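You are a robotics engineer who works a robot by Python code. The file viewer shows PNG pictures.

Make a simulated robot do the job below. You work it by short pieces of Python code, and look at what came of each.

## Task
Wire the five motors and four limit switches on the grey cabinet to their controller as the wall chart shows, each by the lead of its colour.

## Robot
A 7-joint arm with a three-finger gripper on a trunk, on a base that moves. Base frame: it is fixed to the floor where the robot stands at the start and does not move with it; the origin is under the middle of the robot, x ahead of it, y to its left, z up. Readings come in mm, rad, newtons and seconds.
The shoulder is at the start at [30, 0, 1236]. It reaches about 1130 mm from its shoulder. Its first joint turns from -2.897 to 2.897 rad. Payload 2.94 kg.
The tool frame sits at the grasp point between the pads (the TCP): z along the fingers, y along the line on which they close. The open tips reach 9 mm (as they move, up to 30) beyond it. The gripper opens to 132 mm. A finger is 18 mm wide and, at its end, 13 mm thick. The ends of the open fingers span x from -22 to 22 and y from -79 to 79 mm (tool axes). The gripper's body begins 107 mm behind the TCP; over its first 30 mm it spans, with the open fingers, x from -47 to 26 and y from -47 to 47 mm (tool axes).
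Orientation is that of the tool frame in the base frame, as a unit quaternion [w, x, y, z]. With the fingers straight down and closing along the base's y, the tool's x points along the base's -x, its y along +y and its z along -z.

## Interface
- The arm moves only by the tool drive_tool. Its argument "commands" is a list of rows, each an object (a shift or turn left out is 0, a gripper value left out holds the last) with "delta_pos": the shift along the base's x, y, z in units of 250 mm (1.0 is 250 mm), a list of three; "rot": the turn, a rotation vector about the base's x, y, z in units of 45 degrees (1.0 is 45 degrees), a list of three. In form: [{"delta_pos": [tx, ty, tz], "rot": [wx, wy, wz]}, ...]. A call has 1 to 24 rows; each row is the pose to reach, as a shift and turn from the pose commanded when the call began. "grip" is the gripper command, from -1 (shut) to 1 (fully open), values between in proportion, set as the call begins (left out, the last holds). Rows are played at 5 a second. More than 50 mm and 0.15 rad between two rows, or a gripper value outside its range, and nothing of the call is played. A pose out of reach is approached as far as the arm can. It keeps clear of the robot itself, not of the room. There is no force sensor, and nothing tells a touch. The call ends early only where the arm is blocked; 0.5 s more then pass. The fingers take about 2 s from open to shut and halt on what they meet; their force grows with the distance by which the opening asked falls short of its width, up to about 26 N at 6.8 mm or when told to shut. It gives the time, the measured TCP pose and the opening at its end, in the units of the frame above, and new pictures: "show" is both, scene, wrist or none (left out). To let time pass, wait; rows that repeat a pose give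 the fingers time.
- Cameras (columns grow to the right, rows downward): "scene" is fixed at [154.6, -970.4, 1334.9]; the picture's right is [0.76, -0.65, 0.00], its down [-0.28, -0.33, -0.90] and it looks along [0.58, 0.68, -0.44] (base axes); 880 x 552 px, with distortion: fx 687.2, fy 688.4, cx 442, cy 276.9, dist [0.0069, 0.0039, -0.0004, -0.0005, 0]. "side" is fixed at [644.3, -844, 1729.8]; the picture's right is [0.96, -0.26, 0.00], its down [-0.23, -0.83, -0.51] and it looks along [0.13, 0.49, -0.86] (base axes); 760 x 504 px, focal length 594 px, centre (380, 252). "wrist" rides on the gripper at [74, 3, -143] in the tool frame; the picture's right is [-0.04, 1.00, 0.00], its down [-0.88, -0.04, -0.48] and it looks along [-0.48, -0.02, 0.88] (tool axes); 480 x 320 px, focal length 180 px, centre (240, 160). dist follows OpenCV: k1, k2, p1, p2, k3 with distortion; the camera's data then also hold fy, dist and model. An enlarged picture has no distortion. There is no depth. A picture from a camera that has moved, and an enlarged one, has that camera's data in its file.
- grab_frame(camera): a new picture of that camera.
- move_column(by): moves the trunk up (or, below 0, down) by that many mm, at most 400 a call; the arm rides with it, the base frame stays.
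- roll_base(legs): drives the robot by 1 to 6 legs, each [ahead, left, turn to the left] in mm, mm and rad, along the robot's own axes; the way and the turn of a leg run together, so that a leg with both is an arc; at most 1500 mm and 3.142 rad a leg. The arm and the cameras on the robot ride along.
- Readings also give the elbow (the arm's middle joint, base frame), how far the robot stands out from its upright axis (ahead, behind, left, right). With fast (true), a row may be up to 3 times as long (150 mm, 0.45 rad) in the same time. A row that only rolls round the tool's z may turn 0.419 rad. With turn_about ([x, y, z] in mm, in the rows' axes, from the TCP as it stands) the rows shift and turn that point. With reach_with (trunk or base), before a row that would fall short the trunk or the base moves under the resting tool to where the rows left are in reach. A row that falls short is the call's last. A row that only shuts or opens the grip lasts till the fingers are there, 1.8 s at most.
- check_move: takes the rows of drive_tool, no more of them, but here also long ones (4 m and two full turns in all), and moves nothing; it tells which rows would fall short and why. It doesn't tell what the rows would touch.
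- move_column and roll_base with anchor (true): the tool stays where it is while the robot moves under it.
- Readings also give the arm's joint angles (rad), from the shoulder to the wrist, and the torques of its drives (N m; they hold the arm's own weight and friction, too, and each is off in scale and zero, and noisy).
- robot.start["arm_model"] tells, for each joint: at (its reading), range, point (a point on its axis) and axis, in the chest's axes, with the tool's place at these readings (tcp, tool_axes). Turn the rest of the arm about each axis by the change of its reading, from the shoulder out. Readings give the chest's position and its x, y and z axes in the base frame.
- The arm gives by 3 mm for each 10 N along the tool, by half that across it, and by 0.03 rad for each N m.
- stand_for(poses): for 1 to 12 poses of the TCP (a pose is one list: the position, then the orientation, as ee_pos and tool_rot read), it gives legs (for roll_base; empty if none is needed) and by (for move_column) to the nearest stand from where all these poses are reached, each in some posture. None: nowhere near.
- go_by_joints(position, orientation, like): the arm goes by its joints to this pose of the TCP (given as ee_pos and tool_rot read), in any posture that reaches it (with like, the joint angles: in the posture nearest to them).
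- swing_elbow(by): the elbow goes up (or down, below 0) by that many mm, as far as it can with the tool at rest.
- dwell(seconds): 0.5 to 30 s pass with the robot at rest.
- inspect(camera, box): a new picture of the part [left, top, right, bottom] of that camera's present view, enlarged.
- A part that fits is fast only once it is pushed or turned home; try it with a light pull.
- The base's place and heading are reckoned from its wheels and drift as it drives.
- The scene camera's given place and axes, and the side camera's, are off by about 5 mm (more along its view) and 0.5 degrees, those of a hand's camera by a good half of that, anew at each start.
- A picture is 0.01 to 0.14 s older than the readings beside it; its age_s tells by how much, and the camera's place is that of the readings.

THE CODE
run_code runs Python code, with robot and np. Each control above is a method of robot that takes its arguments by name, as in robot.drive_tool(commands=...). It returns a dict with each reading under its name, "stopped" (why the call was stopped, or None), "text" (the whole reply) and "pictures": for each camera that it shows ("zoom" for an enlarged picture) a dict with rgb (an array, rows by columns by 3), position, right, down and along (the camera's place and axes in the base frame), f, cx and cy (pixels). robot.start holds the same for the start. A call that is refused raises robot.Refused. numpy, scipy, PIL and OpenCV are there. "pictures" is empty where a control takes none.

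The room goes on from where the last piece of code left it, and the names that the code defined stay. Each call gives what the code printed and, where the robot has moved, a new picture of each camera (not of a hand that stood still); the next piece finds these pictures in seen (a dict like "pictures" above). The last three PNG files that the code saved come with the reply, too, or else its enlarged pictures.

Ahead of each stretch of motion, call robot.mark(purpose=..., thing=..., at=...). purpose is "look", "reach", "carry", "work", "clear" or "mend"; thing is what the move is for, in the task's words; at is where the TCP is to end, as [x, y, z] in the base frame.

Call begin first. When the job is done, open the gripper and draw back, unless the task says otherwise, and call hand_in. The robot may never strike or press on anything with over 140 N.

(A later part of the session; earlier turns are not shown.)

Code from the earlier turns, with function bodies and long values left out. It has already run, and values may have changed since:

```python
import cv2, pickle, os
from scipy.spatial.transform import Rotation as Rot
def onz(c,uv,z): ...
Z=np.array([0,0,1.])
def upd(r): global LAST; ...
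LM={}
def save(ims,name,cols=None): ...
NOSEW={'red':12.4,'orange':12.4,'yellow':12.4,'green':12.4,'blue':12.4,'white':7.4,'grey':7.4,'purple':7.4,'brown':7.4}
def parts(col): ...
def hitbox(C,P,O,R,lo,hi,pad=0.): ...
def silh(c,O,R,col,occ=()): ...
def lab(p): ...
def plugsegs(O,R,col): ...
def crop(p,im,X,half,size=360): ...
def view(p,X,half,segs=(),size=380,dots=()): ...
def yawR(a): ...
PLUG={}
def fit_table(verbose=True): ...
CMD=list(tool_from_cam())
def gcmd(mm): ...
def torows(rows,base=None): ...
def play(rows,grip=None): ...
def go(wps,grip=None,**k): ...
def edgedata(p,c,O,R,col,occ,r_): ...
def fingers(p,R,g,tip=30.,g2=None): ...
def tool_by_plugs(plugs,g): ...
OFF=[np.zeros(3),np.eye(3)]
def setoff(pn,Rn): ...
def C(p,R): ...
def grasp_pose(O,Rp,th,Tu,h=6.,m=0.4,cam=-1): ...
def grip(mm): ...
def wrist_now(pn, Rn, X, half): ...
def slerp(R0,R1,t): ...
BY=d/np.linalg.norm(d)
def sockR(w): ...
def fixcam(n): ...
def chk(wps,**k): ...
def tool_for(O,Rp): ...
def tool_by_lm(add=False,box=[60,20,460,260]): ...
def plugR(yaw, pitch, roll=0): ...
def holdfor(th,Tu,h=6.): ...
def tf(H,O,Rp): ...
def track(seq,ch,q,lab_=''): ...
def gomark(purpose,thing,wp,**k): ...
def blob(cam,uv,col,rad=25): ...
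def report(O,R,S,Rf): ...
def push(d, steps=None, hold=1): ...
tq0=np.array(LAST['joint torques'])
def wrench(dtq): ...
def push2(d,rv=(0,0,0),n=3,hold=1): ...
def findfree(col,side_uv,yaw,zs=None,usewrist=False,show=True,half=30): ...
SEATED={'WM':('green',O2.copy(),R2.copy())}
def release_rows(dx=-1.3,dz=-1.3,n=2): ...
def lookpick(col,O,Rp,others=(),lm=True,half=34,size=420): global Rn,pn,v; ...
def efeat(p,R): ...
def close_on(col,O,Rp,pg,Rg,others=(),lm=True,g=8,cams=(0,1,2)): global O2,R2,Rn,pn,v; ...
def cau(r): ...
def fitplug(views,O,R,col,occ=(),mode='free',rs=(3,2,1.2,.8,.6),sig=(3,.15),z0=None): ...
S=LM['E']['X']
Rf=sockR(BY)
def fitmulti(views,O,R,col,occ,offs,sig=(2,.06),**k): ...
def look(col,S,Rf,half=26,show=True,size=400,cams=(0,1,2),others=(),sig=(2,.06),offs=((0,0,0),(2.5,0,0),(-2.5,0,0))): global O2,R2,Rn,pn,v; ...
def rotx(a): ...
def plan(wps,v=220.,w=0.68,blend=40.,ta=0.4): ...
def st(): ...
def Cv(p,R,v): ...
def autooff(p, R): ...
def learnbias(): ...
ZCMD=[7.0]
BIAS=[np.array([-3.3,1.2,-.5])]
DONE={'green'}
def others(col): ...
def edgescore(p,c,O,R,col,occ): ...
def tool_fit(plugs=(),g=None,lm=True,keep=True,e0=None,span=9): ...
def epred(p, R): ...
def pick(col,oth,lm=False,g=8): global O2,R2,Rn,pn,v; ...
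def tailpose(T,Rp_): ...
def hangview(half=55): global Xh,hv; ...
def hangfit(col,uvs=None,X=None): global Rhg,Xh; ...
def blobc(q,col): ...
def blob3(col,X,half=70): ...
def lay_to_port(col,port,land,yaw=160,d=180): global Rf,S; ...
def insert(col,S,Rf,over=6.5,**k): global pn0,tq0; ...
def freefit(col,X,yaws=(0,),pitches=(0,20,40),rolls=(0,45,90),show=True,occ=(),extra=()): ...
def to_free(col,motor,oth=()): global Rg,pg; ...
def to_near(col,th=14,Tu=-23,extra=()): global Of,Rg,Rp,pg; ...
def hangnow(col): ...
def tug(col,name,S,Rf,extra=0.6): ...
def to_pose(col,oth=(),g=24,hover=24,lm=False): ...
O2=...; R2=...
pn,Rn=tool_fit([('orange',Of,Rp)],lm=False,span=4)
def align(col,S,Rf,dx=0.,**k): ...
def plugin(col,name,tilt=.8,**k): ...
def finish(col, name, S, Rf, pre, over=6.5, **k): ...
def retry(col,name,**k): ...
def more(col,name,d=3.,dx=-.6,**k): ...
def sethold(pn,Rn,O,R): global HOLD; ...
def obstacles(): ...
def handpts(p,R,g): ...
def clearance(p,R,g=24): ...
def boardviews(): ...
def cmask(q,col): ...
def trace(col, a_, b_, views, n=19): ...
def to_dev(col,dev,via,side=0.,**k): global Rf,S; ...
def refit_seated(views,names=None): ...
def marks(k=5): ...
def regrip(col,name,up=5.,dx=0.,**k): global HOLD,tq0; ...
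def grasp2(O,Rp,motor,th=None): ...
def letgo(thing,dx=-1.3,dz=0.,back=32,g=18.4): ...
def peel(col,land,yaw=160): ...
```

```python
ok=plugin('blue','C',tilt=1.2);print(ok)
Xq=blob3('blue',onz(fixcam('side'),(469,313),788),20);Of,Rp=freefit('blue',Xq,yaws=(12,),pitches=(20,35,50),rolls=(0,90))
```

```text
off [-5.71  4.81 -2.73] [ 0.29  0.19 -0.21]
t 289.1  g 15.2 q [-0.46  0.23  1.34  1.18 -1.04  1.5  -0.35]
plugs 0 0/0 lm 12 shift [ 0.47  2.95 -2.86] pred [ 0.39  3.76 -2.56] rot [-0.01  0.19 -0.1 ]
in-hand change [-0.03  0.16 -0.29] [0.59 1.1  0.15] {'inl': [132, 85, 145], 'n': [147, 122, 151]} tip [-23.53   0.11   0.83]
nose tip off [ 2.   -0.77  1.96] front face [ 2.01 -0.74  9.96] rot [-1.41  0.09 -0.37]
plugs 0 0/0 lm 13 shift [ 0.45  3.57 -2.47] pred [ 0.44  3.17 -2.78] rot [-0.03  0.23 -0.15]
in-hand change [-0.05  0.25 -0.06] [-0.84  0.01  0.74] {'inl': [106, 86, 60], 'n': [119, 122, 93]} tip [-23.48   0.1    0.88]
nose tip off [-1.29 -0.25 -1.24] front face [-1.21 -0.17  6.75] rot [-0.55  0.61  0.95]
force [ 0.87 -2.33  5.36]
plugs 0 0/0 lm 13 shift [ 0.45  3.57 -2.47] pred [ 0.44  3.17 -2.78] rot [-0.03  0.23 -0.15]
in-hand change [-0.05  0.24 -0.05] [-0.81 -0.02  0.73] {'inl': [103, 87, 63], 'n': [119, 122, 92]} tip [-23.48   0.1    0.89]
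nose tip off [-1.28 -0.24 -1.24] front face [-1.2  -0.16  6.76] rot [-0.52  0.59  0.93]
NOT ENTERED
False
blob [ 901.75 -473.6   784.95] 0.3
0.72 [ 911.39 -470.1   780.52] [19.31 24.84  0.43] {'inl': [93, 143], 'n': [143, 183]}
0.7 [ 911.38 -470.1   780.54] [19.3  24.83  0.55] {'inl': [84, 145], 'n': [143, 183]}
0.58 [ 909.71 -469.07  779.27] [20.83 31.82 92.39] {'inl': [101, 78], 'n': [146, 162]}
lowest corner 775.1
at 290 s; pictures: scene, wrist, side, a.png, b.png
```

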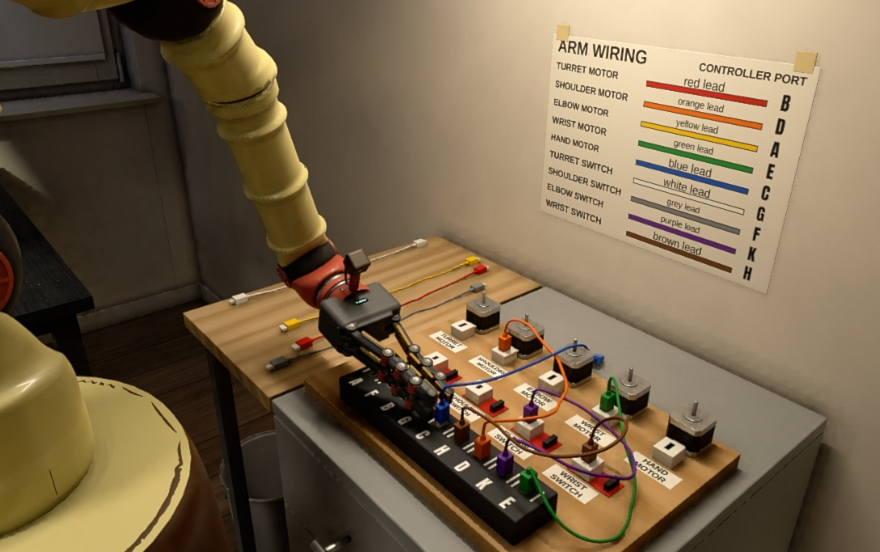

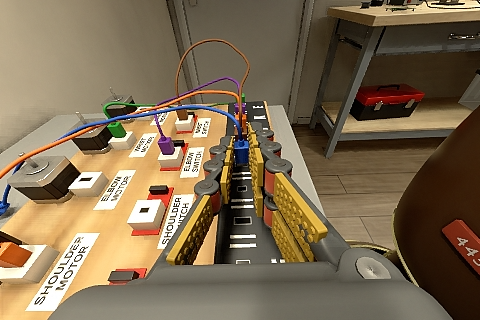

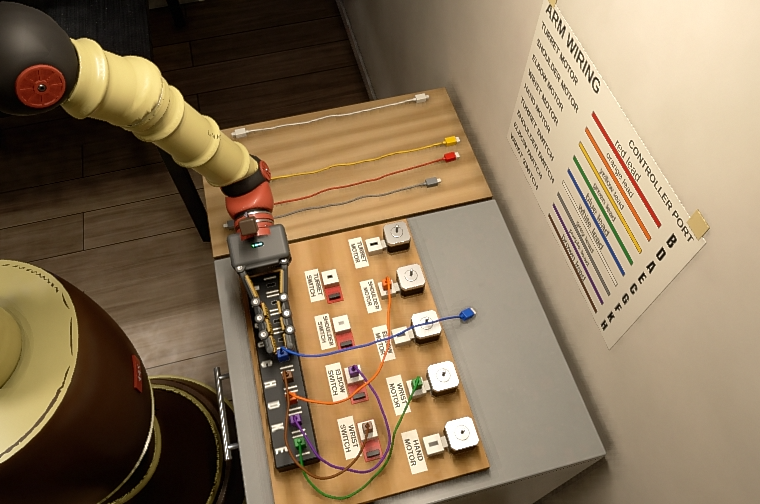

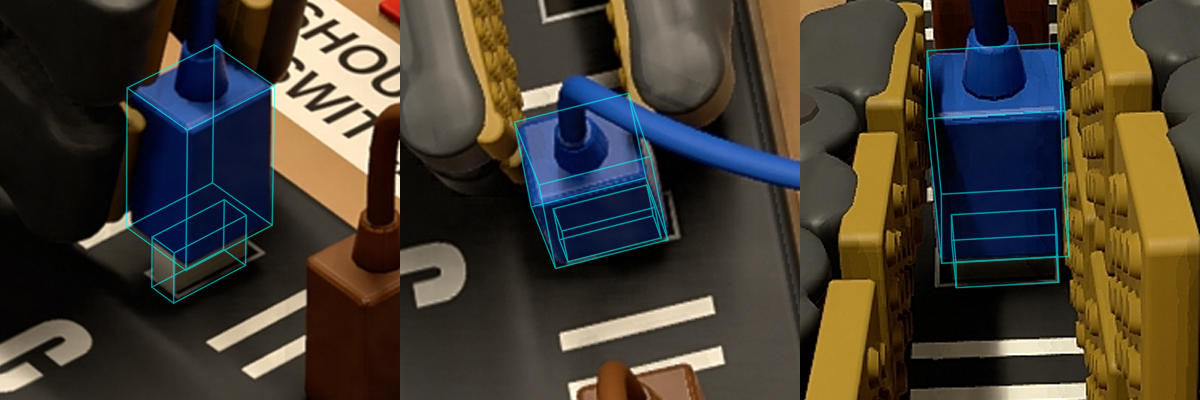

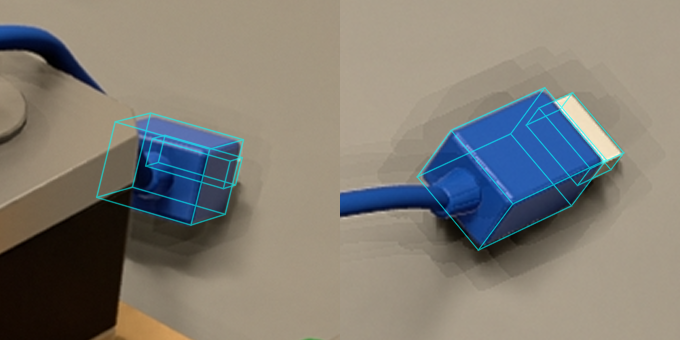

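```python
def retry(col,name,gain=.8,lift=1.5,**k):
    e=O2+8*R2[:,0]-S;l=np.array([-e[0],-e[1],0])*gain;p0,R0=CMD
    robot.mark(purpose='work',thing=col+' lead',at=[float(a) for a in pn-[0,0,8]])
    play([(p0+l*.6+[0,0,lift],R0),(p0+l+[0,0,lift],R0),(p0+l-[0,0,.5],R0)])
    look(col,S,Rf,offs=[(0,0,0)],**k);e2=O2+8*R2[:,0]-S;print('force',wrench(np.array(LAST['joint torques'])-tq0))
    if e2[2]>-.8 or np.abs(e2[:2]).max()>1.0: print('NOT ENTERED');return False
    return finish(col,name,S,Rf,4.0,**k)
ok=retry('blue','C');print(ok)
```

```text
plugs 0 0/0 lm 13 shift [ 0.37  4.02 -2.08] pred [ 0.43  3.16 -2.79] rot [-0.01  0.14 -0.15]
in-hand change [-0.    0.17 -0.11] [-0.66  0.16  0.41] {'inl': [106, 93, 57], 'n': [114, 123, 80]} tip [-23.53   0.04   0.87]
nose tip off [-0.38 -0.32 -2.35] front face [-0.32 -0.22  5.65] rot [-0.71  0.47  0.64]
force [-2.26  0.51  5.48]
plugs 0 0/0 lm 13 shift [-0.11  3.72 -2.01] pred [ 0.42  3.14 -2.81] rot [-0.    0.2  -0.14]
in-hand change [-0.35 -0.01 -0.08] [ 0.2   0.38 -0.21] {'inl': [95, 95, 47], 'n': [101, 121, 71]} tip [-23.19  -0.01   0.76]
nose tip off [ 0.05 -0.31 -7.87] front face [ 0.02 -0.2   0.13] rot [-0.81 -0.27 -0.36]
force [-2.07 -1.   17.11]
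plugs 0 0/0 lm 13 shift [ 0.62  4.32 -2.88] pred [ 0.42  3.17 -2.8 ] rot [-0.09  0.21 -0.13]
in-hand change [-0.28 -0.07 -0.08] [-0.1   0.12 -0.36] {'inl': [94, 92, 47], 'n': [100, 122, 70]} tip [-23.25  -0.02   0.86]
nose tip off [ 0.07 -0.19 -7.72] front face [ 0.06 -0.22  0.28] rot [ 0.23 -0.05 -0.15]
pull [-0.6  -1.05 -6.78]
True
at 293 s; pictures: scene, wrist, side, a.png
```

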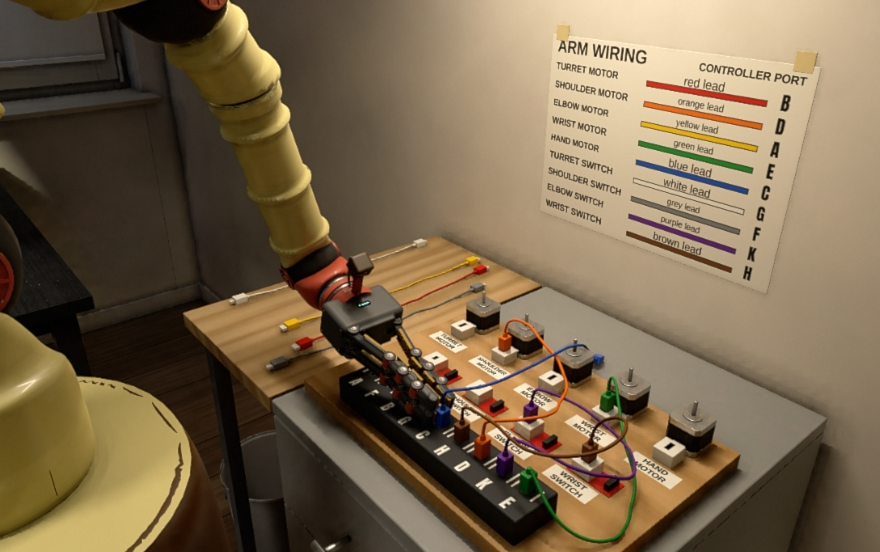

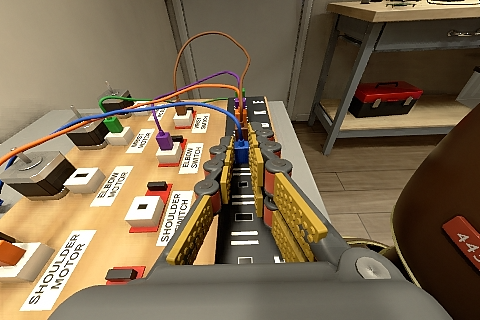

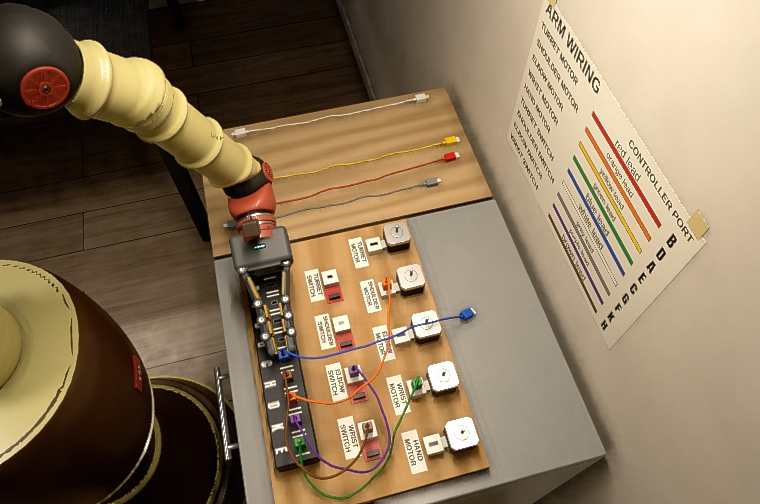

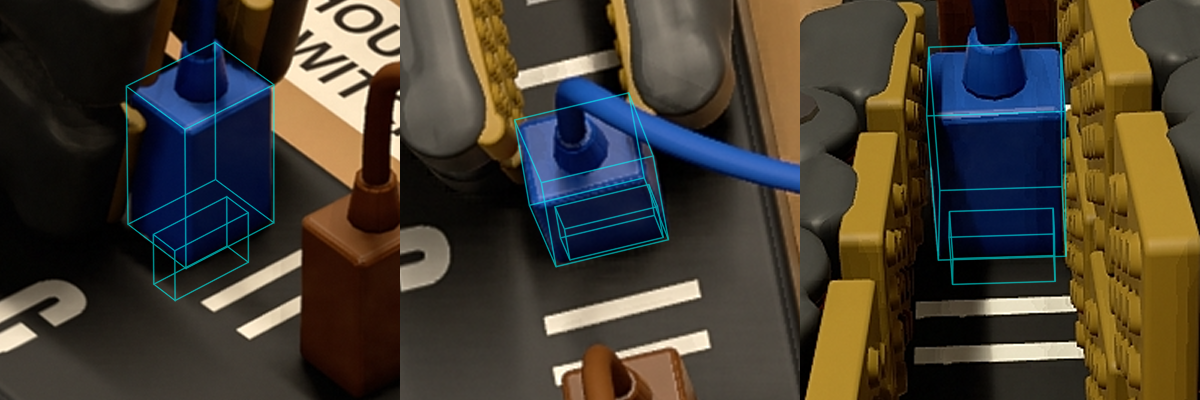

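```python
Xq=blob3('blue',onz(fixcam('side'),(469,313),788),20);print(Xq)
Of,Rp=freefit('blue',Xq,yaws=(12,),pitches=(20,35,50),rolls=(0,90))
pg,Rg=grasp2(Of,Rp,True)
print(pg,Rg)
```

```text
blob [ 901.63 -473.65  784.89] 0.3
[ 901.63 -473.65  784.89]
0.69 [ 911.28 -470.16  780.64] [19.22 24.05  0.53] {'inl': [76, 151], 'n': [143, 184]}
0.67 [ 911.27 -470.17  780.69] [19.28 24.14  0.39] {'inl': [66, 152], 'n': [143, 184]}
0.49 [ 910.85 -472.53  778.89] [ 6.19 31.69 79.52] {'inl': [91, 66], 'n': [145, 175]}
lowest corner 775.1
pitch 24 theta 45 T -15.5 2 clearance 7.8
[ 888.63 -478.28  816.8 ] [[-0.88 -0.33  0.34]
 [-0.3   0.95  0.12]
 [-0.36  0.01 -0.93]]
at 293 s; pictures: b.png
```

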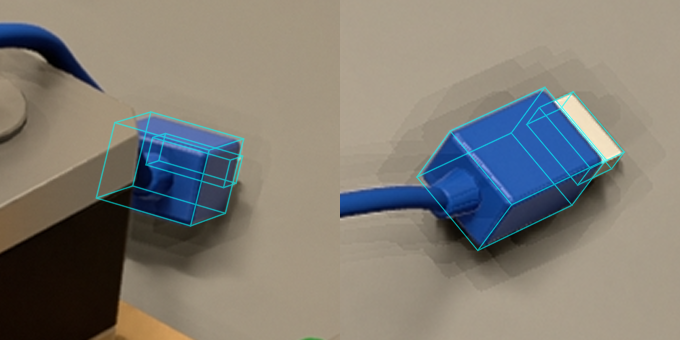

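```python
from PIL import Image
a=robot.grab_frame(camera='side')['pictures']['side']['rgb'];b=robot.grab_frame(camera='scene')['pictures']['scene']['rgb']
Image.fromarray(a).save('s1.png');Image.fromarray(b).save('s2.png')
```

```text
at 293 s; pictures: s1.png, s2.png
```

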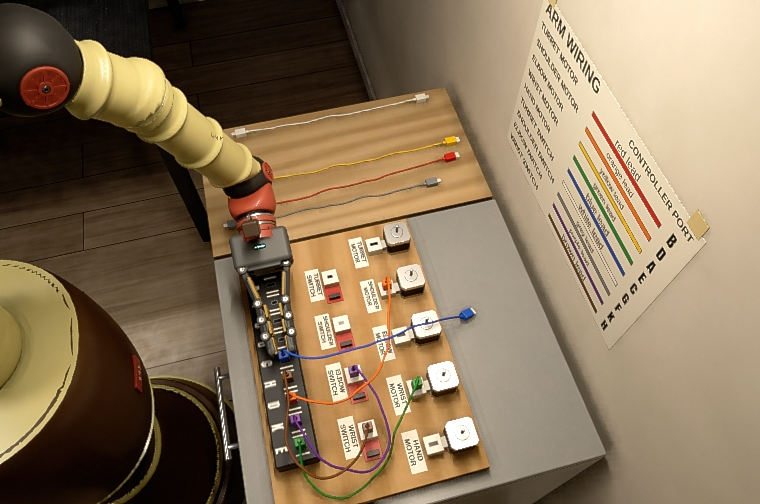

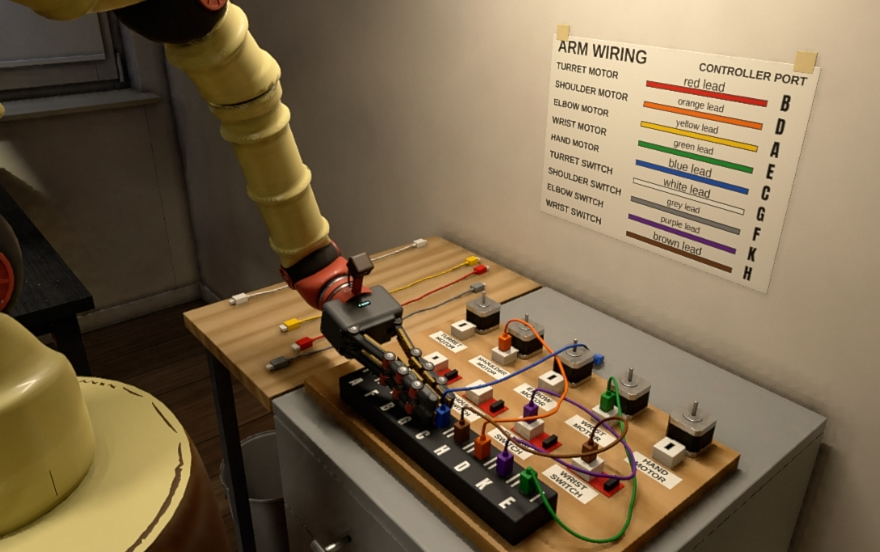

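```python
for k in PLUG:
    if k[0] not in DONE: print(k,PLUG[k][0],Rot.from_matrix(PLUG[k][1]).as_euler('ZYX',degrees=True))
print(NOSEW,ZCMD,list(SEATED))
```

```text
('white', 1) [994.48  40.94 780.58] [-1.6   0.02 -0.01]
('blue', 1) [1004.2   -14.    780.37] [-0.41  0.02  0.02]
('yellow', 1) [1016.97  -92.62  780.51] [-1.27  0.04  0.01]
('red', 0) [ 586.74 -149.67  780.58] [-177.49    0.02   -0.02]
('red', 1) [1001.93 -131.4   780.41] [2.4  0.   0.02]
('grey', 0) [ 529.87 -173.52  780.79] [178.96   0.02  -0.01]
('grey', 1) [ 945.54 -182.76  780.55] [-1.7   0.01  0.01]
('white', 0) [578.95  50.23 780.92] [179.28   0.02   0.01]
('blue', 0) [588.54 -13.13 780.68] [-179.86    0.03   -0.02]
('yellow', 0) [601.37 -85.62 780.78] [179.25   0.05  -0.01]
{'red': 12.4, 'orange': 12.4, 'yellow': 12.4, 'green': 12.4, 'blue': 12.4, 'white': 7.4, 'grey': 7.4, 'purple': 7.4, 'brown': 7.4} [np.float64(6.3536315726777275)] ['WM', 'E', 'K', 'ES', 'D', 'SM', 'H', 'WS', 'C']
at 293 s; pictures: none, as the robot has not moved
```

```python
letgo('blue lead',dx=0,dz=-1.5,g=20)
to_pose('blue')
```

```text
t 299.8  g 24.0 q [ 0.16  0.29  1.13  0.87  0.35  0.55 -0.77]
plugs 1 136/144 lm 0 shift [ 0.16  0.16 -2.55] pred [ 1.18  1.29 -2.36] rot [-0.01  0.02  0.  ]
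err (u,v,w) [-2.27 -1.86  0.65]
at 300 s; pictures: scene, wrist, side, a.png
```

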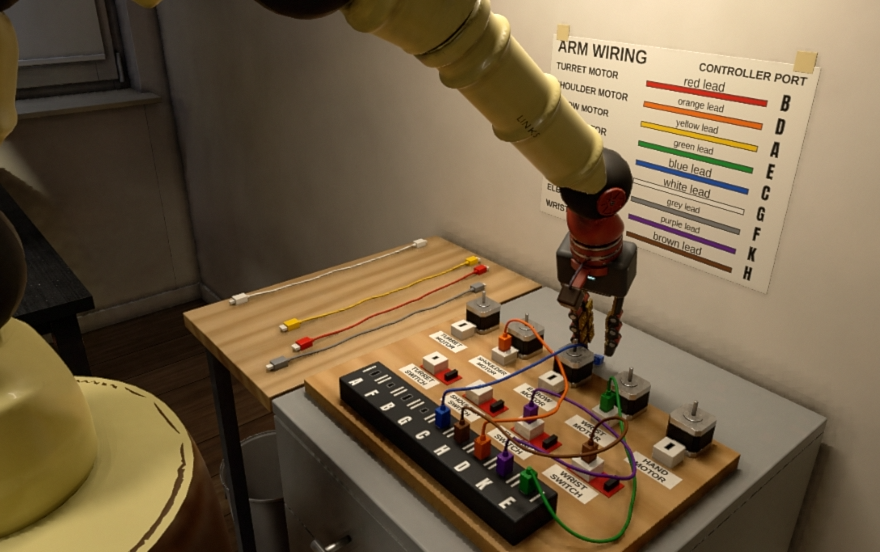

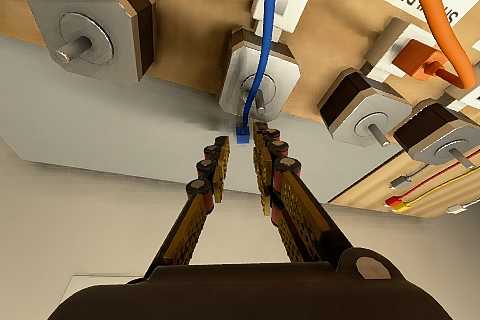

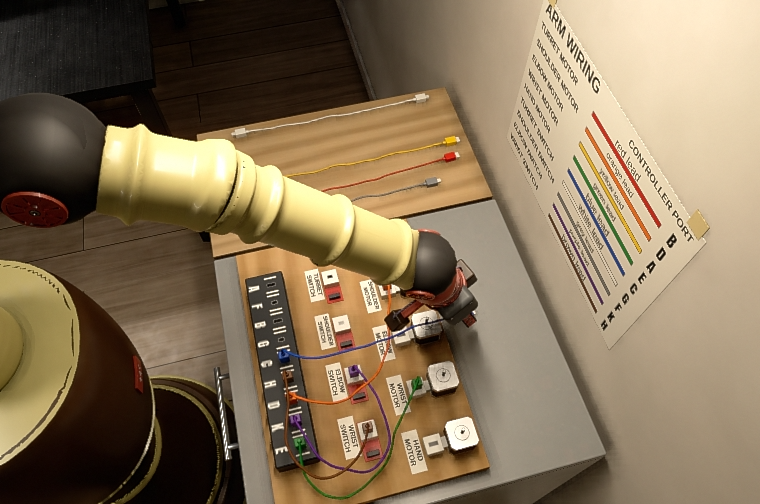

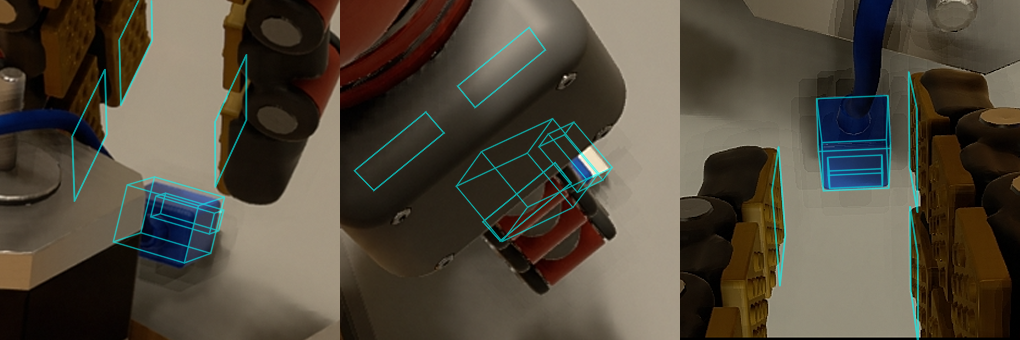

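```python
ok=pick('blue',[]);print(ok)
```

```text
off [-3.16 -0.91 -1.4 ] [ 0.04 -0.05 -0.17]
t 301.3  g 24.0 q [ 0.15  0.35  1.13  0.84  0.36  0.52 -0.76]
plugs 1 136/143 lm 0 shift [ 0.22 -1.11 -2.75] pred [ 0.16  0.16 -2.55] rot [-0.01  0.01  0.  ]
err (u,v,z) [-0.02  0.91  0.04]
off [-3.46 -0.05 -1.35] [ 0.15 -0.15 -0.22]
width 15.2
plugs 0 0/0 lm 0 shift [ 0.22 -1.11 -2.75] pred [ 0.22 -1.11 -2.75] rot [0. 0. 0.]
plug moved [-1.62 -0.56 -0.72] [ 0.02 -0.63 -0.45] {'inl': [59], 'n': [67]}
tip in plug frame [-13.58   0.05   1.04]
off [-3.78 -0.58 -3.15] [ 0.21 -0.12 -0.35]
True
at 302 s; pictures: scene, wrist, side, a.png
```

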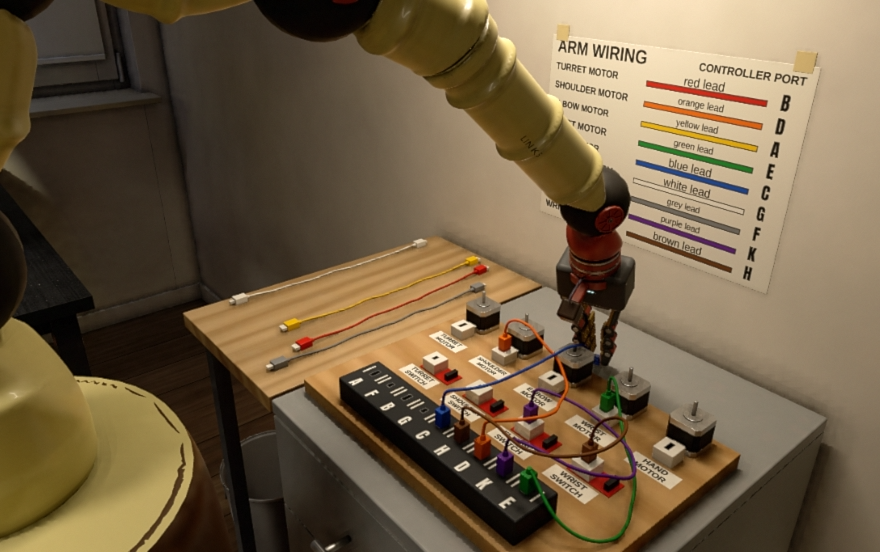

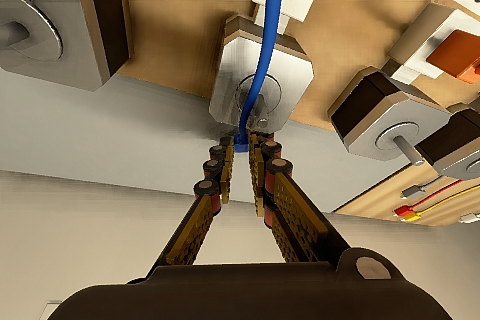

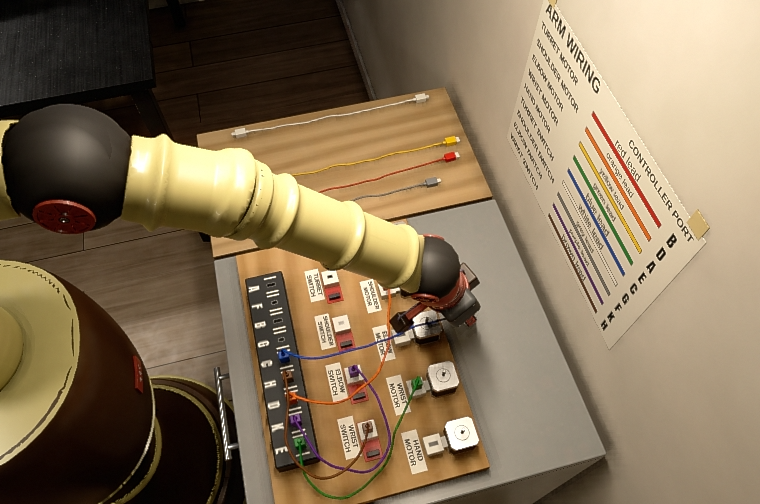

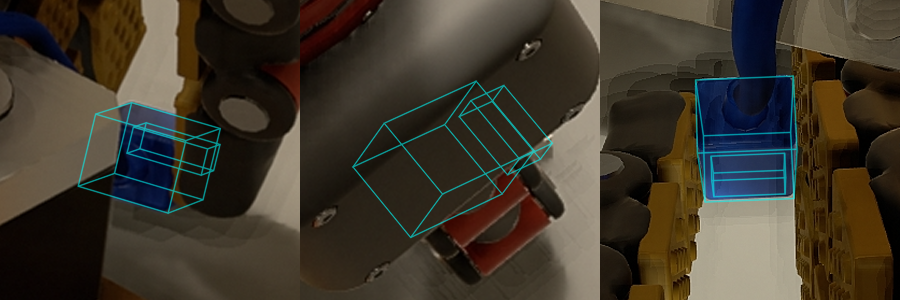

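```python
bv=boardviews()
for c,a_,b_ in (('green','E','WM'),('purple','K','ES'),('orange','D','SM'),('brown','H','WS')):
    try: trace(c,a_,b_,bv)
    except Exception as e: print(c,e)
p_,R_=tool_for(LM['HM']['X'],sockR(BY));print(p_,R_)
save([cv2.resize(bv[1]['rgb'],None,fx=.8,fy=.8)],'a')
```

```text
green (582,-622,860) (582,-638,852) (580,-652,838) (579,-665,828) (586,-679,817) (598,-691,808) (613,-702,807) (630,-705,804) (650,-702,804) (667,-696,804) (683,-687,804) (699,-677,807) (708,-664,817) (714,-650,828) (724,-637,835) (738,-623,837) (751,-610,843) (761,-594,843) (774,-580,845)
purple (583,-588,860) (588,-595,876) (591,-615,876) (594,-633,879) (603,-651,875) (615,-663,866) (631,-673,861) (646,-679,852) (662,-684,843) (682,-682,840) (697,-667,840) (708,-650,840) (711,-632,843) (711,-613,849) (711,-594,854) (705,-576,857) (699,-558,861) (692,-539,860) (685,-533,845)
orange no path
brown (585,-520,860) (585,-526,877) (585,-546,882) (585,-567,882) (579,-585,885) (575,-603,888) (570,-621,891) (570,-640,895) (573,-658,901) (586,-673,903) (600,-684,909) (617,-693,915) (638,-693,915) (654,-680,915) (665,-666,906) (675,-653,893) (680,-639,879) (681,-630,862) (683,-623,845)
[ 773.29 -648.75  850.61] [[-0.01 -1.   -0.02]
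 [-0.7   0.02 -0.71]
 [ 0.71  0.   -0.7 ]]
at 302 s; pictures: a.png
```

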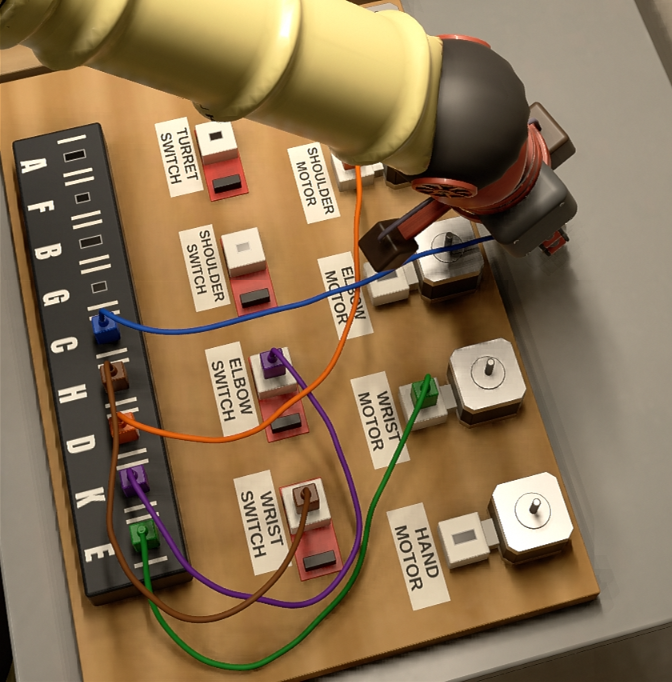

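```python
to_dev('blue','HM',[((872,-482,915),.05),((822,-570,975),.55),((782,-660,955),.95)],others=marks())
```

```text
t 307.7  g 15.2 q [ 0.08  0.32  1.05  1.02 -1.01  1.   -0.93]
plugs 2 263/283 lm 2 shift [-0.52  1.67 -0.67] pred [ 0.45  1.67 -1.35] rot [-0.01  0.02 -0.1 ]
in-hand change [ 1.94 -0.   -0.44] [-0.02 -3.15  0.04] {'inl': [125, 49, 95], 'n': [131, 62, 95]} tip [-15.41   0.14   2.33]
nose tip off [-2.79 -0.49 20.21] front face [-2.77 -0.93 28.2 ] rot [ 3.22  0.13 -0.2 ]
at 308 s; pictures: scene, wrist, side, a.png
```

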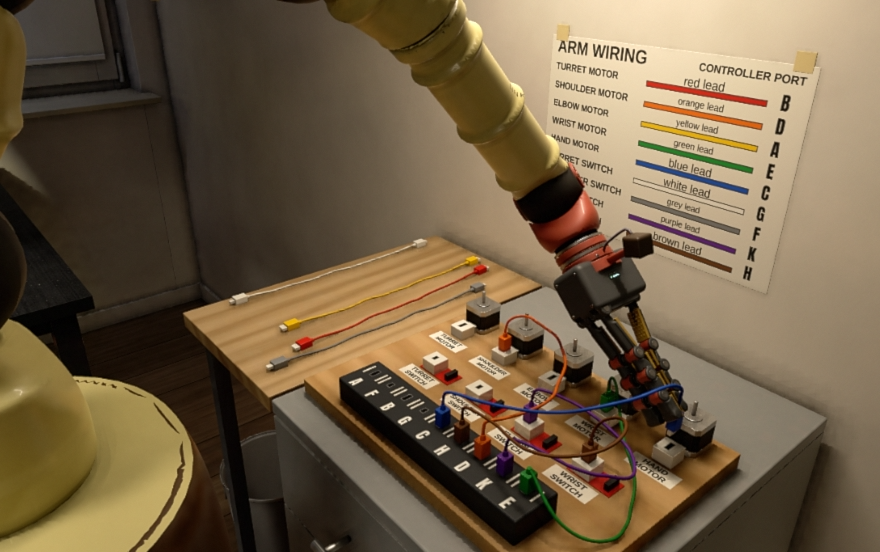

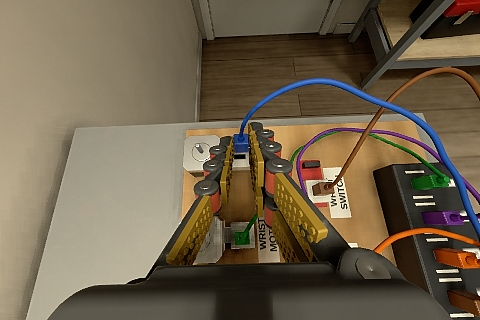

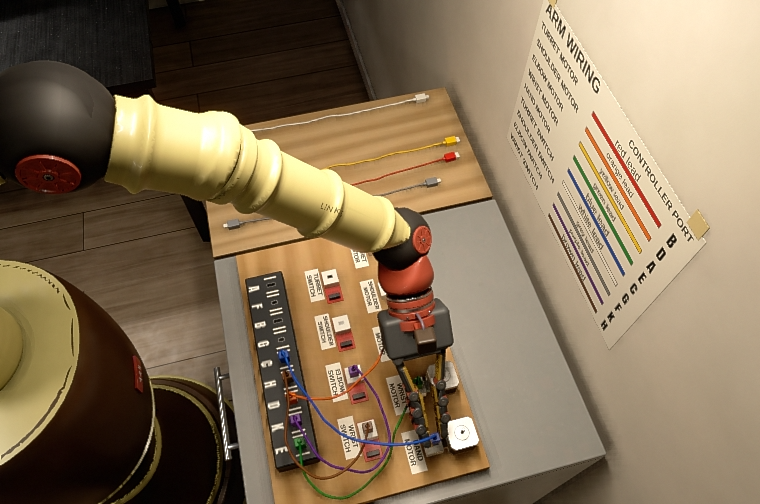

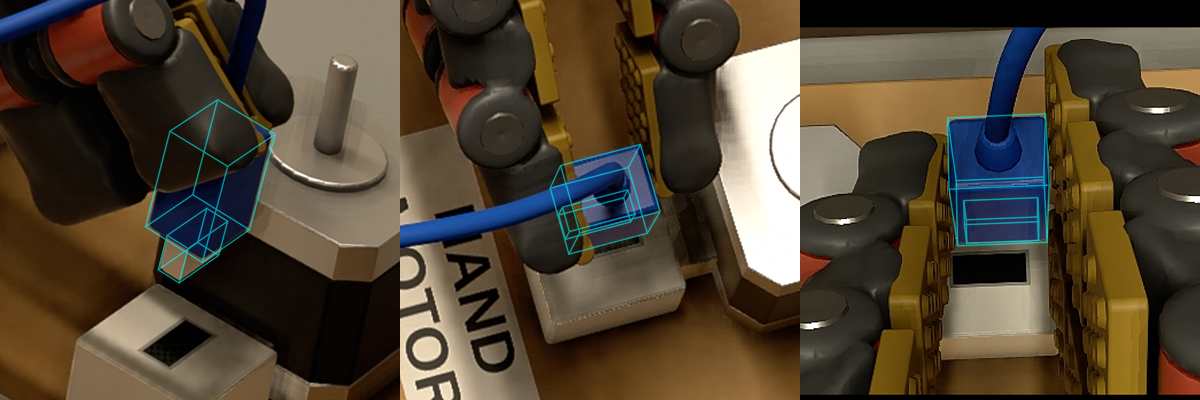

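```python
ok=plugin('blue','HM',tilt=1.2,others=marks());print(ok)
```

```text
off [-2.95  2.37 -1.69] [ 0.07  0.17 -0.21]
t 309.3  g 15.2 q [ 0.06  0.36  1.07  1.   -1.05  1.   -0.87]
plugs 4 473/619 lm 2 shift [ 0.26  2.23 -1.05] pred [-0.5   1.67 -0.69] rot [ 0.05 -0.02  0.  ]
in-hand change [-0.01  0.07  0.04] [0.34 0.18 0.1 ] {'inl': [134, 48, 94], 'n': [134, 63, 95]} tip [-15.4    0.13   2.24]
nose tip off [-1.9   0.23  3.07] front face [-1.92  0.06 11.07] rot [ 0.05 -0.12 -0.34]
plugs 3 331/456 lm 2 shift [ 1.3   2.44 -1.14] pred [ 0.13  2.13 -0.99] rot [ 0.03 -0.   -0.09]
in-hand change [ 0.06 -0.01 -0.06] [0.07 0.   0.04] {'inl': [97, 49, 94], 'n': [103, 63, 96]} tip [-15.46   0.13   2.3 ]
nose tip off [ 0.58 -0.04 -1.39] front face [ 0.57 -0.2   6.61] rot [ 1.16 -0.13 -0.22]
force [-1.18  2.82  4.19]
plugs 3 352/456 lm 1 shift [ 0.8   1.19 -0.82] pred [ 0.14  2.14 -0.99] rot [0.02 0.02 0.12]
in-hand change [ 0.16  0.03 -0.09] [0.01 0.12 0.11] {'inl': [85, 51, 96], 'n': [93, 63, 98]} tip [-15.56   0.1    2.3 ]
nose tip off [ 0.06 -0.02 -6.07] front face [-0.01 -0.22  1.93] rot [ 1.43 -0.52  0.05]
force [-5.77  1.46 17.1 ] hand moved [ 1.59 -0.37 -8.86]
False
at 311 s; pictures: scene, wrist, side, a.png
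```

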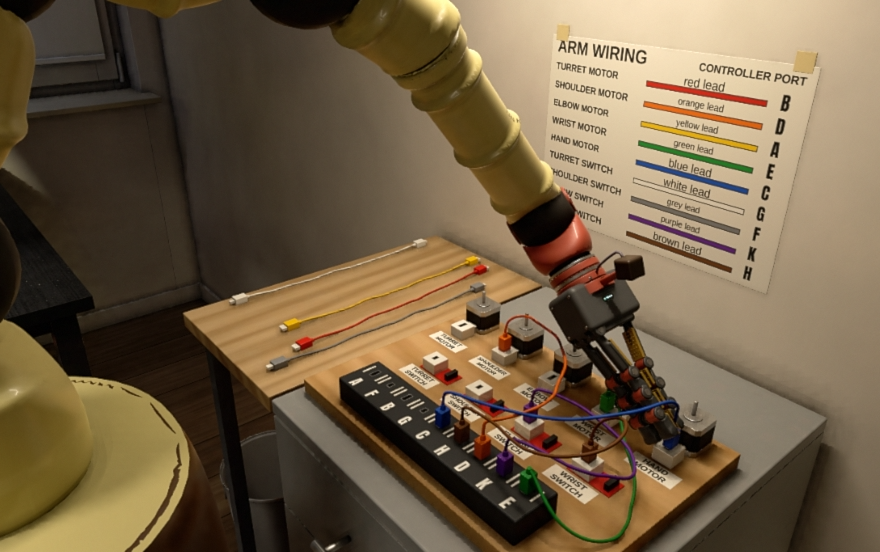

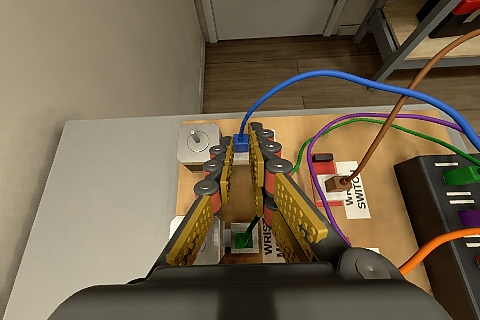

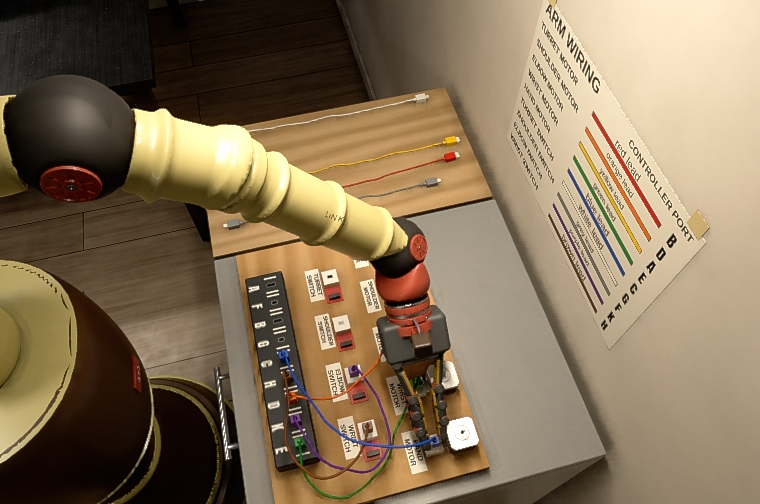

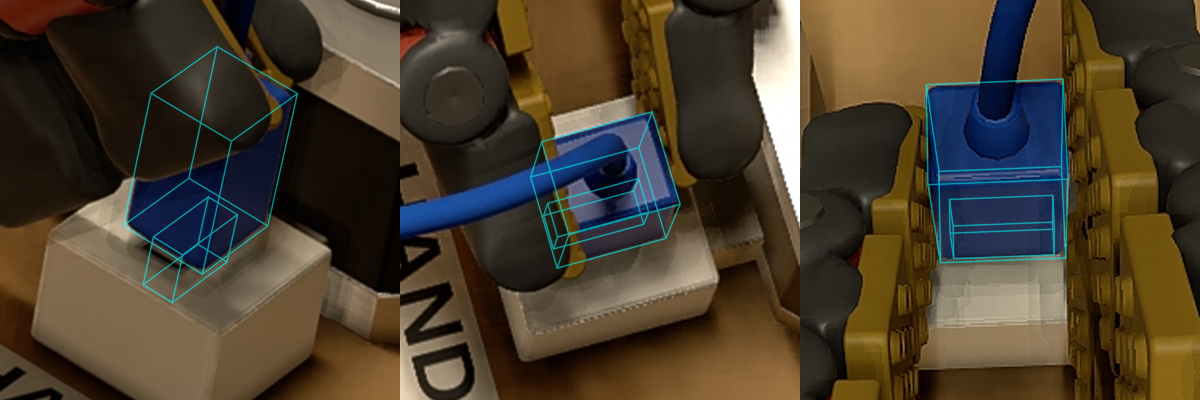

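```python
ok=more('blue','HM',d=3.5,dx=-1.2,others=marks());print(ok)
```

```text
plugs 3 355/457 lm 1 shift [-0.04  0.56 -0.69] pred [ 0.14  2.14 -1.  ] rot [-0.01  0.05 -0.08]
in-hand change [ 0.37 -0.01 -0.11] [ 0.53 -0.   -0.61] {'inl': [85, 53, 83], 'n': [92, 64, 84]} tip [-15.77  -0.03   2.36]
nose tip off [-0.27  0.07 -8.04] front face [-0.47 -0.14 -0.04] rot [ 1.52 -1.45 -0.51]
force [-6.44  2.87 20.06]
plugs 0 0/0 lm 1 shift [ 0.62  2.49 -1.05] pred [ 0.14  2.14 -1.  ] rot [ 0. -0. -0.]
in-hand change [ 0.02 -0.21 -0.13] [-0.3  -0.18 -0.41] {'inl': [86, 51, 87], 'n': [92, 64, 88]} tip [-15.42   0.19   2.42]
nose tip off [-0.32  0.26 -8.41] front face [-0.46  0.05 -0.42] rot [ 1.52 -0.97  0.41]
pull [-3.21  0.08  0.72]
True
at 313 s; pictures: scene, wrist, side, a.png
```

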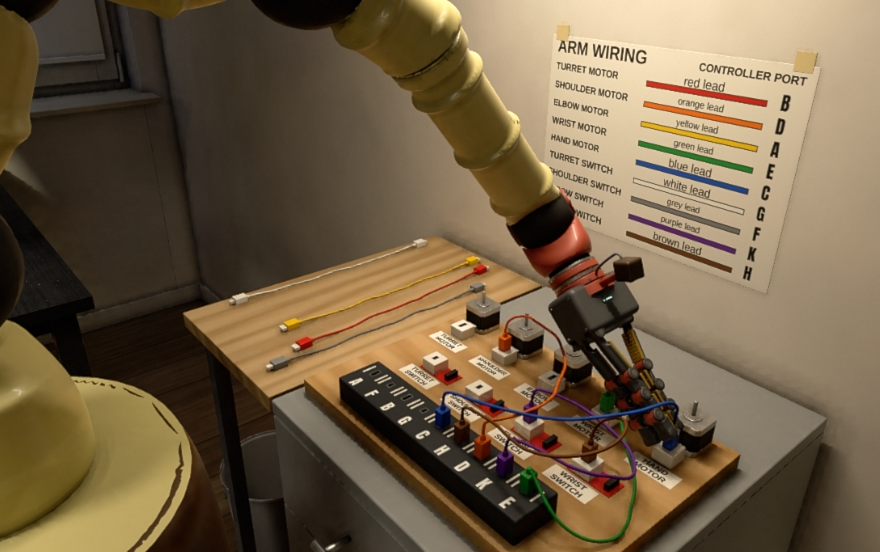

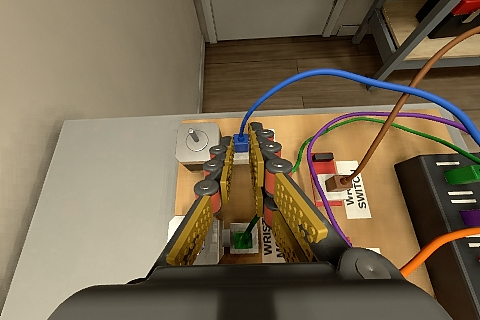

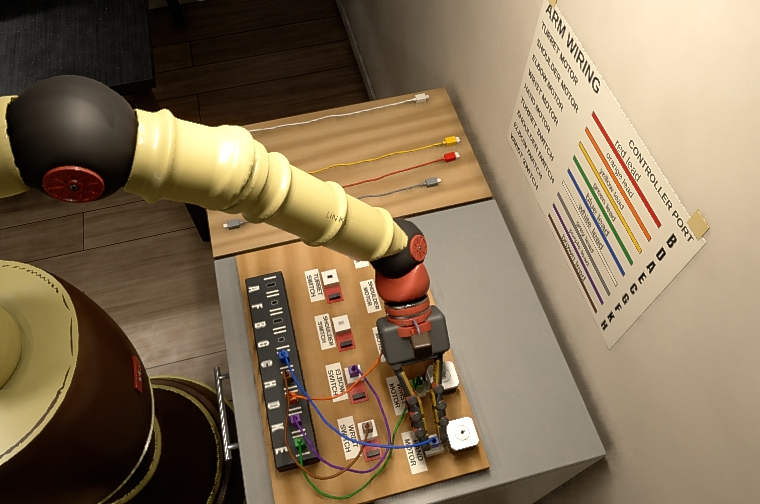

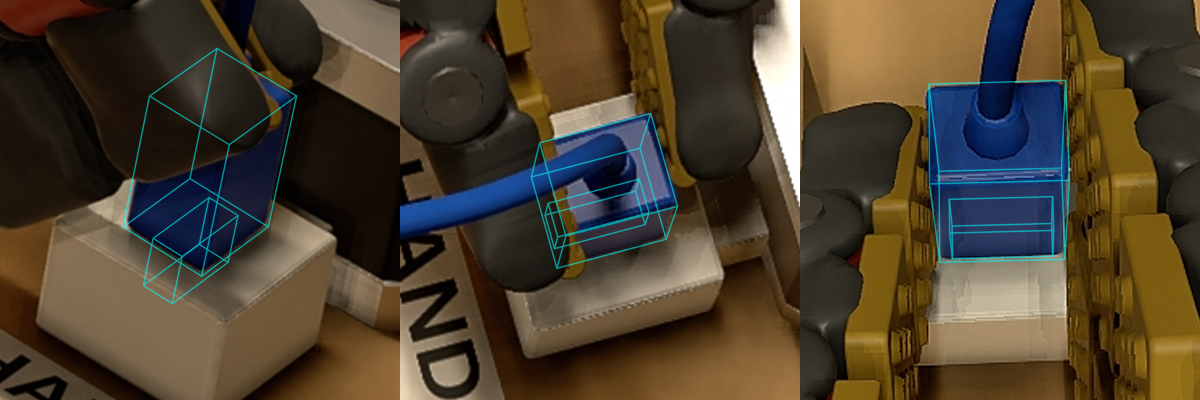

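```python
letgo('blue lead',dx=-1.0,g=18.4,back=48);DONE.add('blue')
to_near('white',th=15.5)
```

```text
t 320.6  g 23.3 q [-0.72  0.61  0.69  1.01  0.22  1.05 -2.53]
plugs 4 590/702 lm 0 shift [ 2.97  3.19 -1.68] pred [ 2.91  3.35 -2.31] rot [0.01 0.14 0.09]
err (u,v,z) [ 1.74 -1.34  0.69]
at 321 s; pictures: scene, wrist, side, a.png
```

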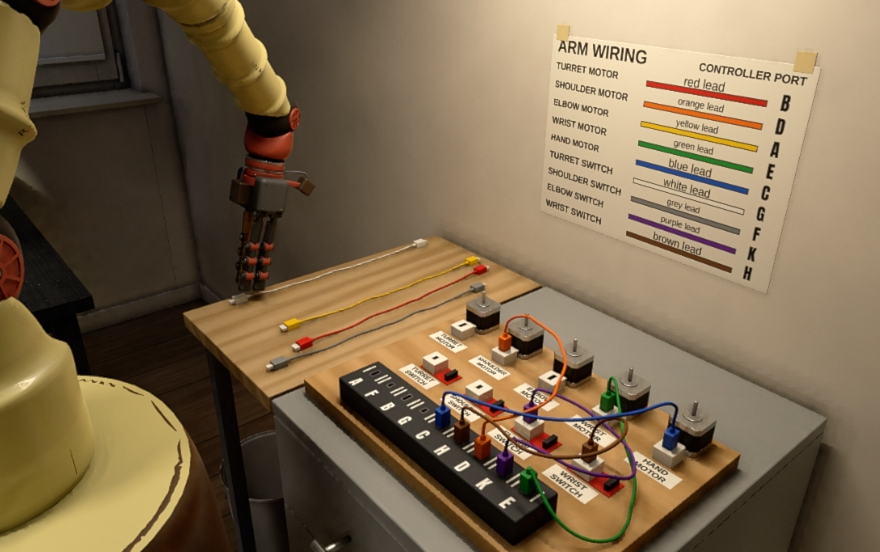

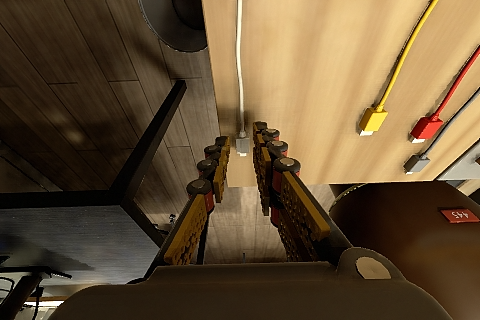

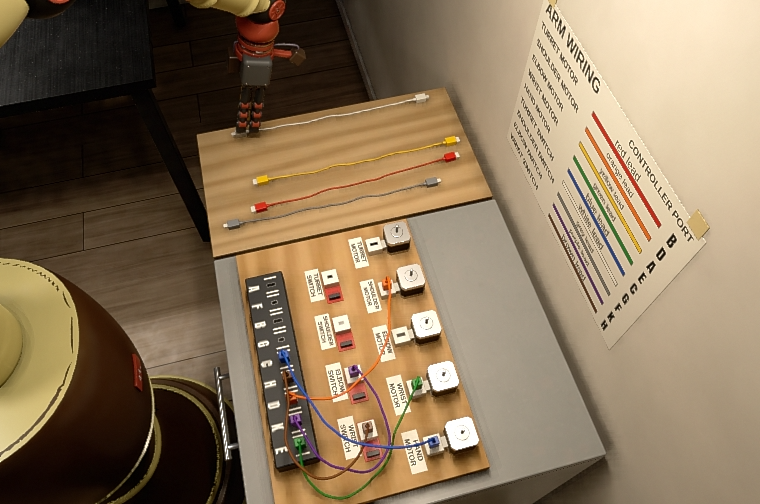

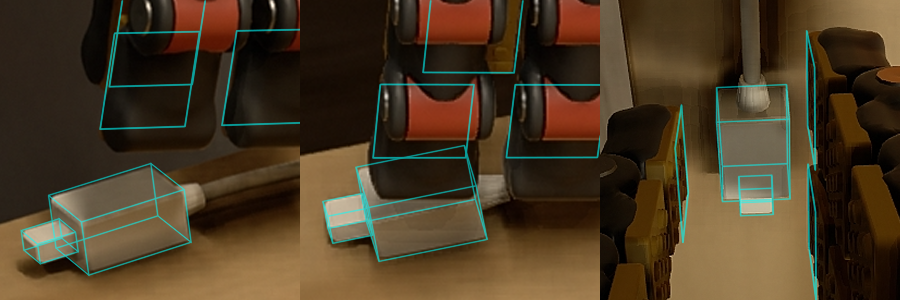

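```python
if pick('white',others('white')): peel('white',(960,-434),yaw=168)
```

```text
off [-2.04  5.85 -2.14] [ 0.03  0.44 -0.13]
t 321.8  g 23.3 q [-0.73  0.61  0.7   1.01  0.21  1.01 -2.53]
plugs 4 593/700 lm 0 shift [ 3.41  3.61 -2.08] pred [ 2.97  3.19 -1.68] rot [0.03 0.05 0.06]
err (u,v,z) [-1.08  1.15  1.55]
off [-0.97  4.69 -0.59] [ 0.13  0.21 -0.31]
width 15.1
plugs 3 446/529 lm 0 shift [ 2.29  3.85 -1.84] pred [ 3.41  3.61 -2.08] rot [-0.01  0.13  0.01]
plug moved [-0.08  0.27 -0.  ] [ 1.2   0.97 -0.58] {'inl': [115], 'n': [133]}
tip in plug frame [-22.22  -0.01  -0.37]
off [-1.64  4.28 -0.47] [ 0.02  0.29 -0.2 ]
t 328.4  g 15.1 q [-0.65  0.87  0.13  0.45 -0.4   1.32 -2.27]
t 332.6  g 15.1 q [-0.01  0.25  0.44  1.09 -0.13  0.86 -2.88]
at 333 s; pictures: scene, wrist, side, a.png
```

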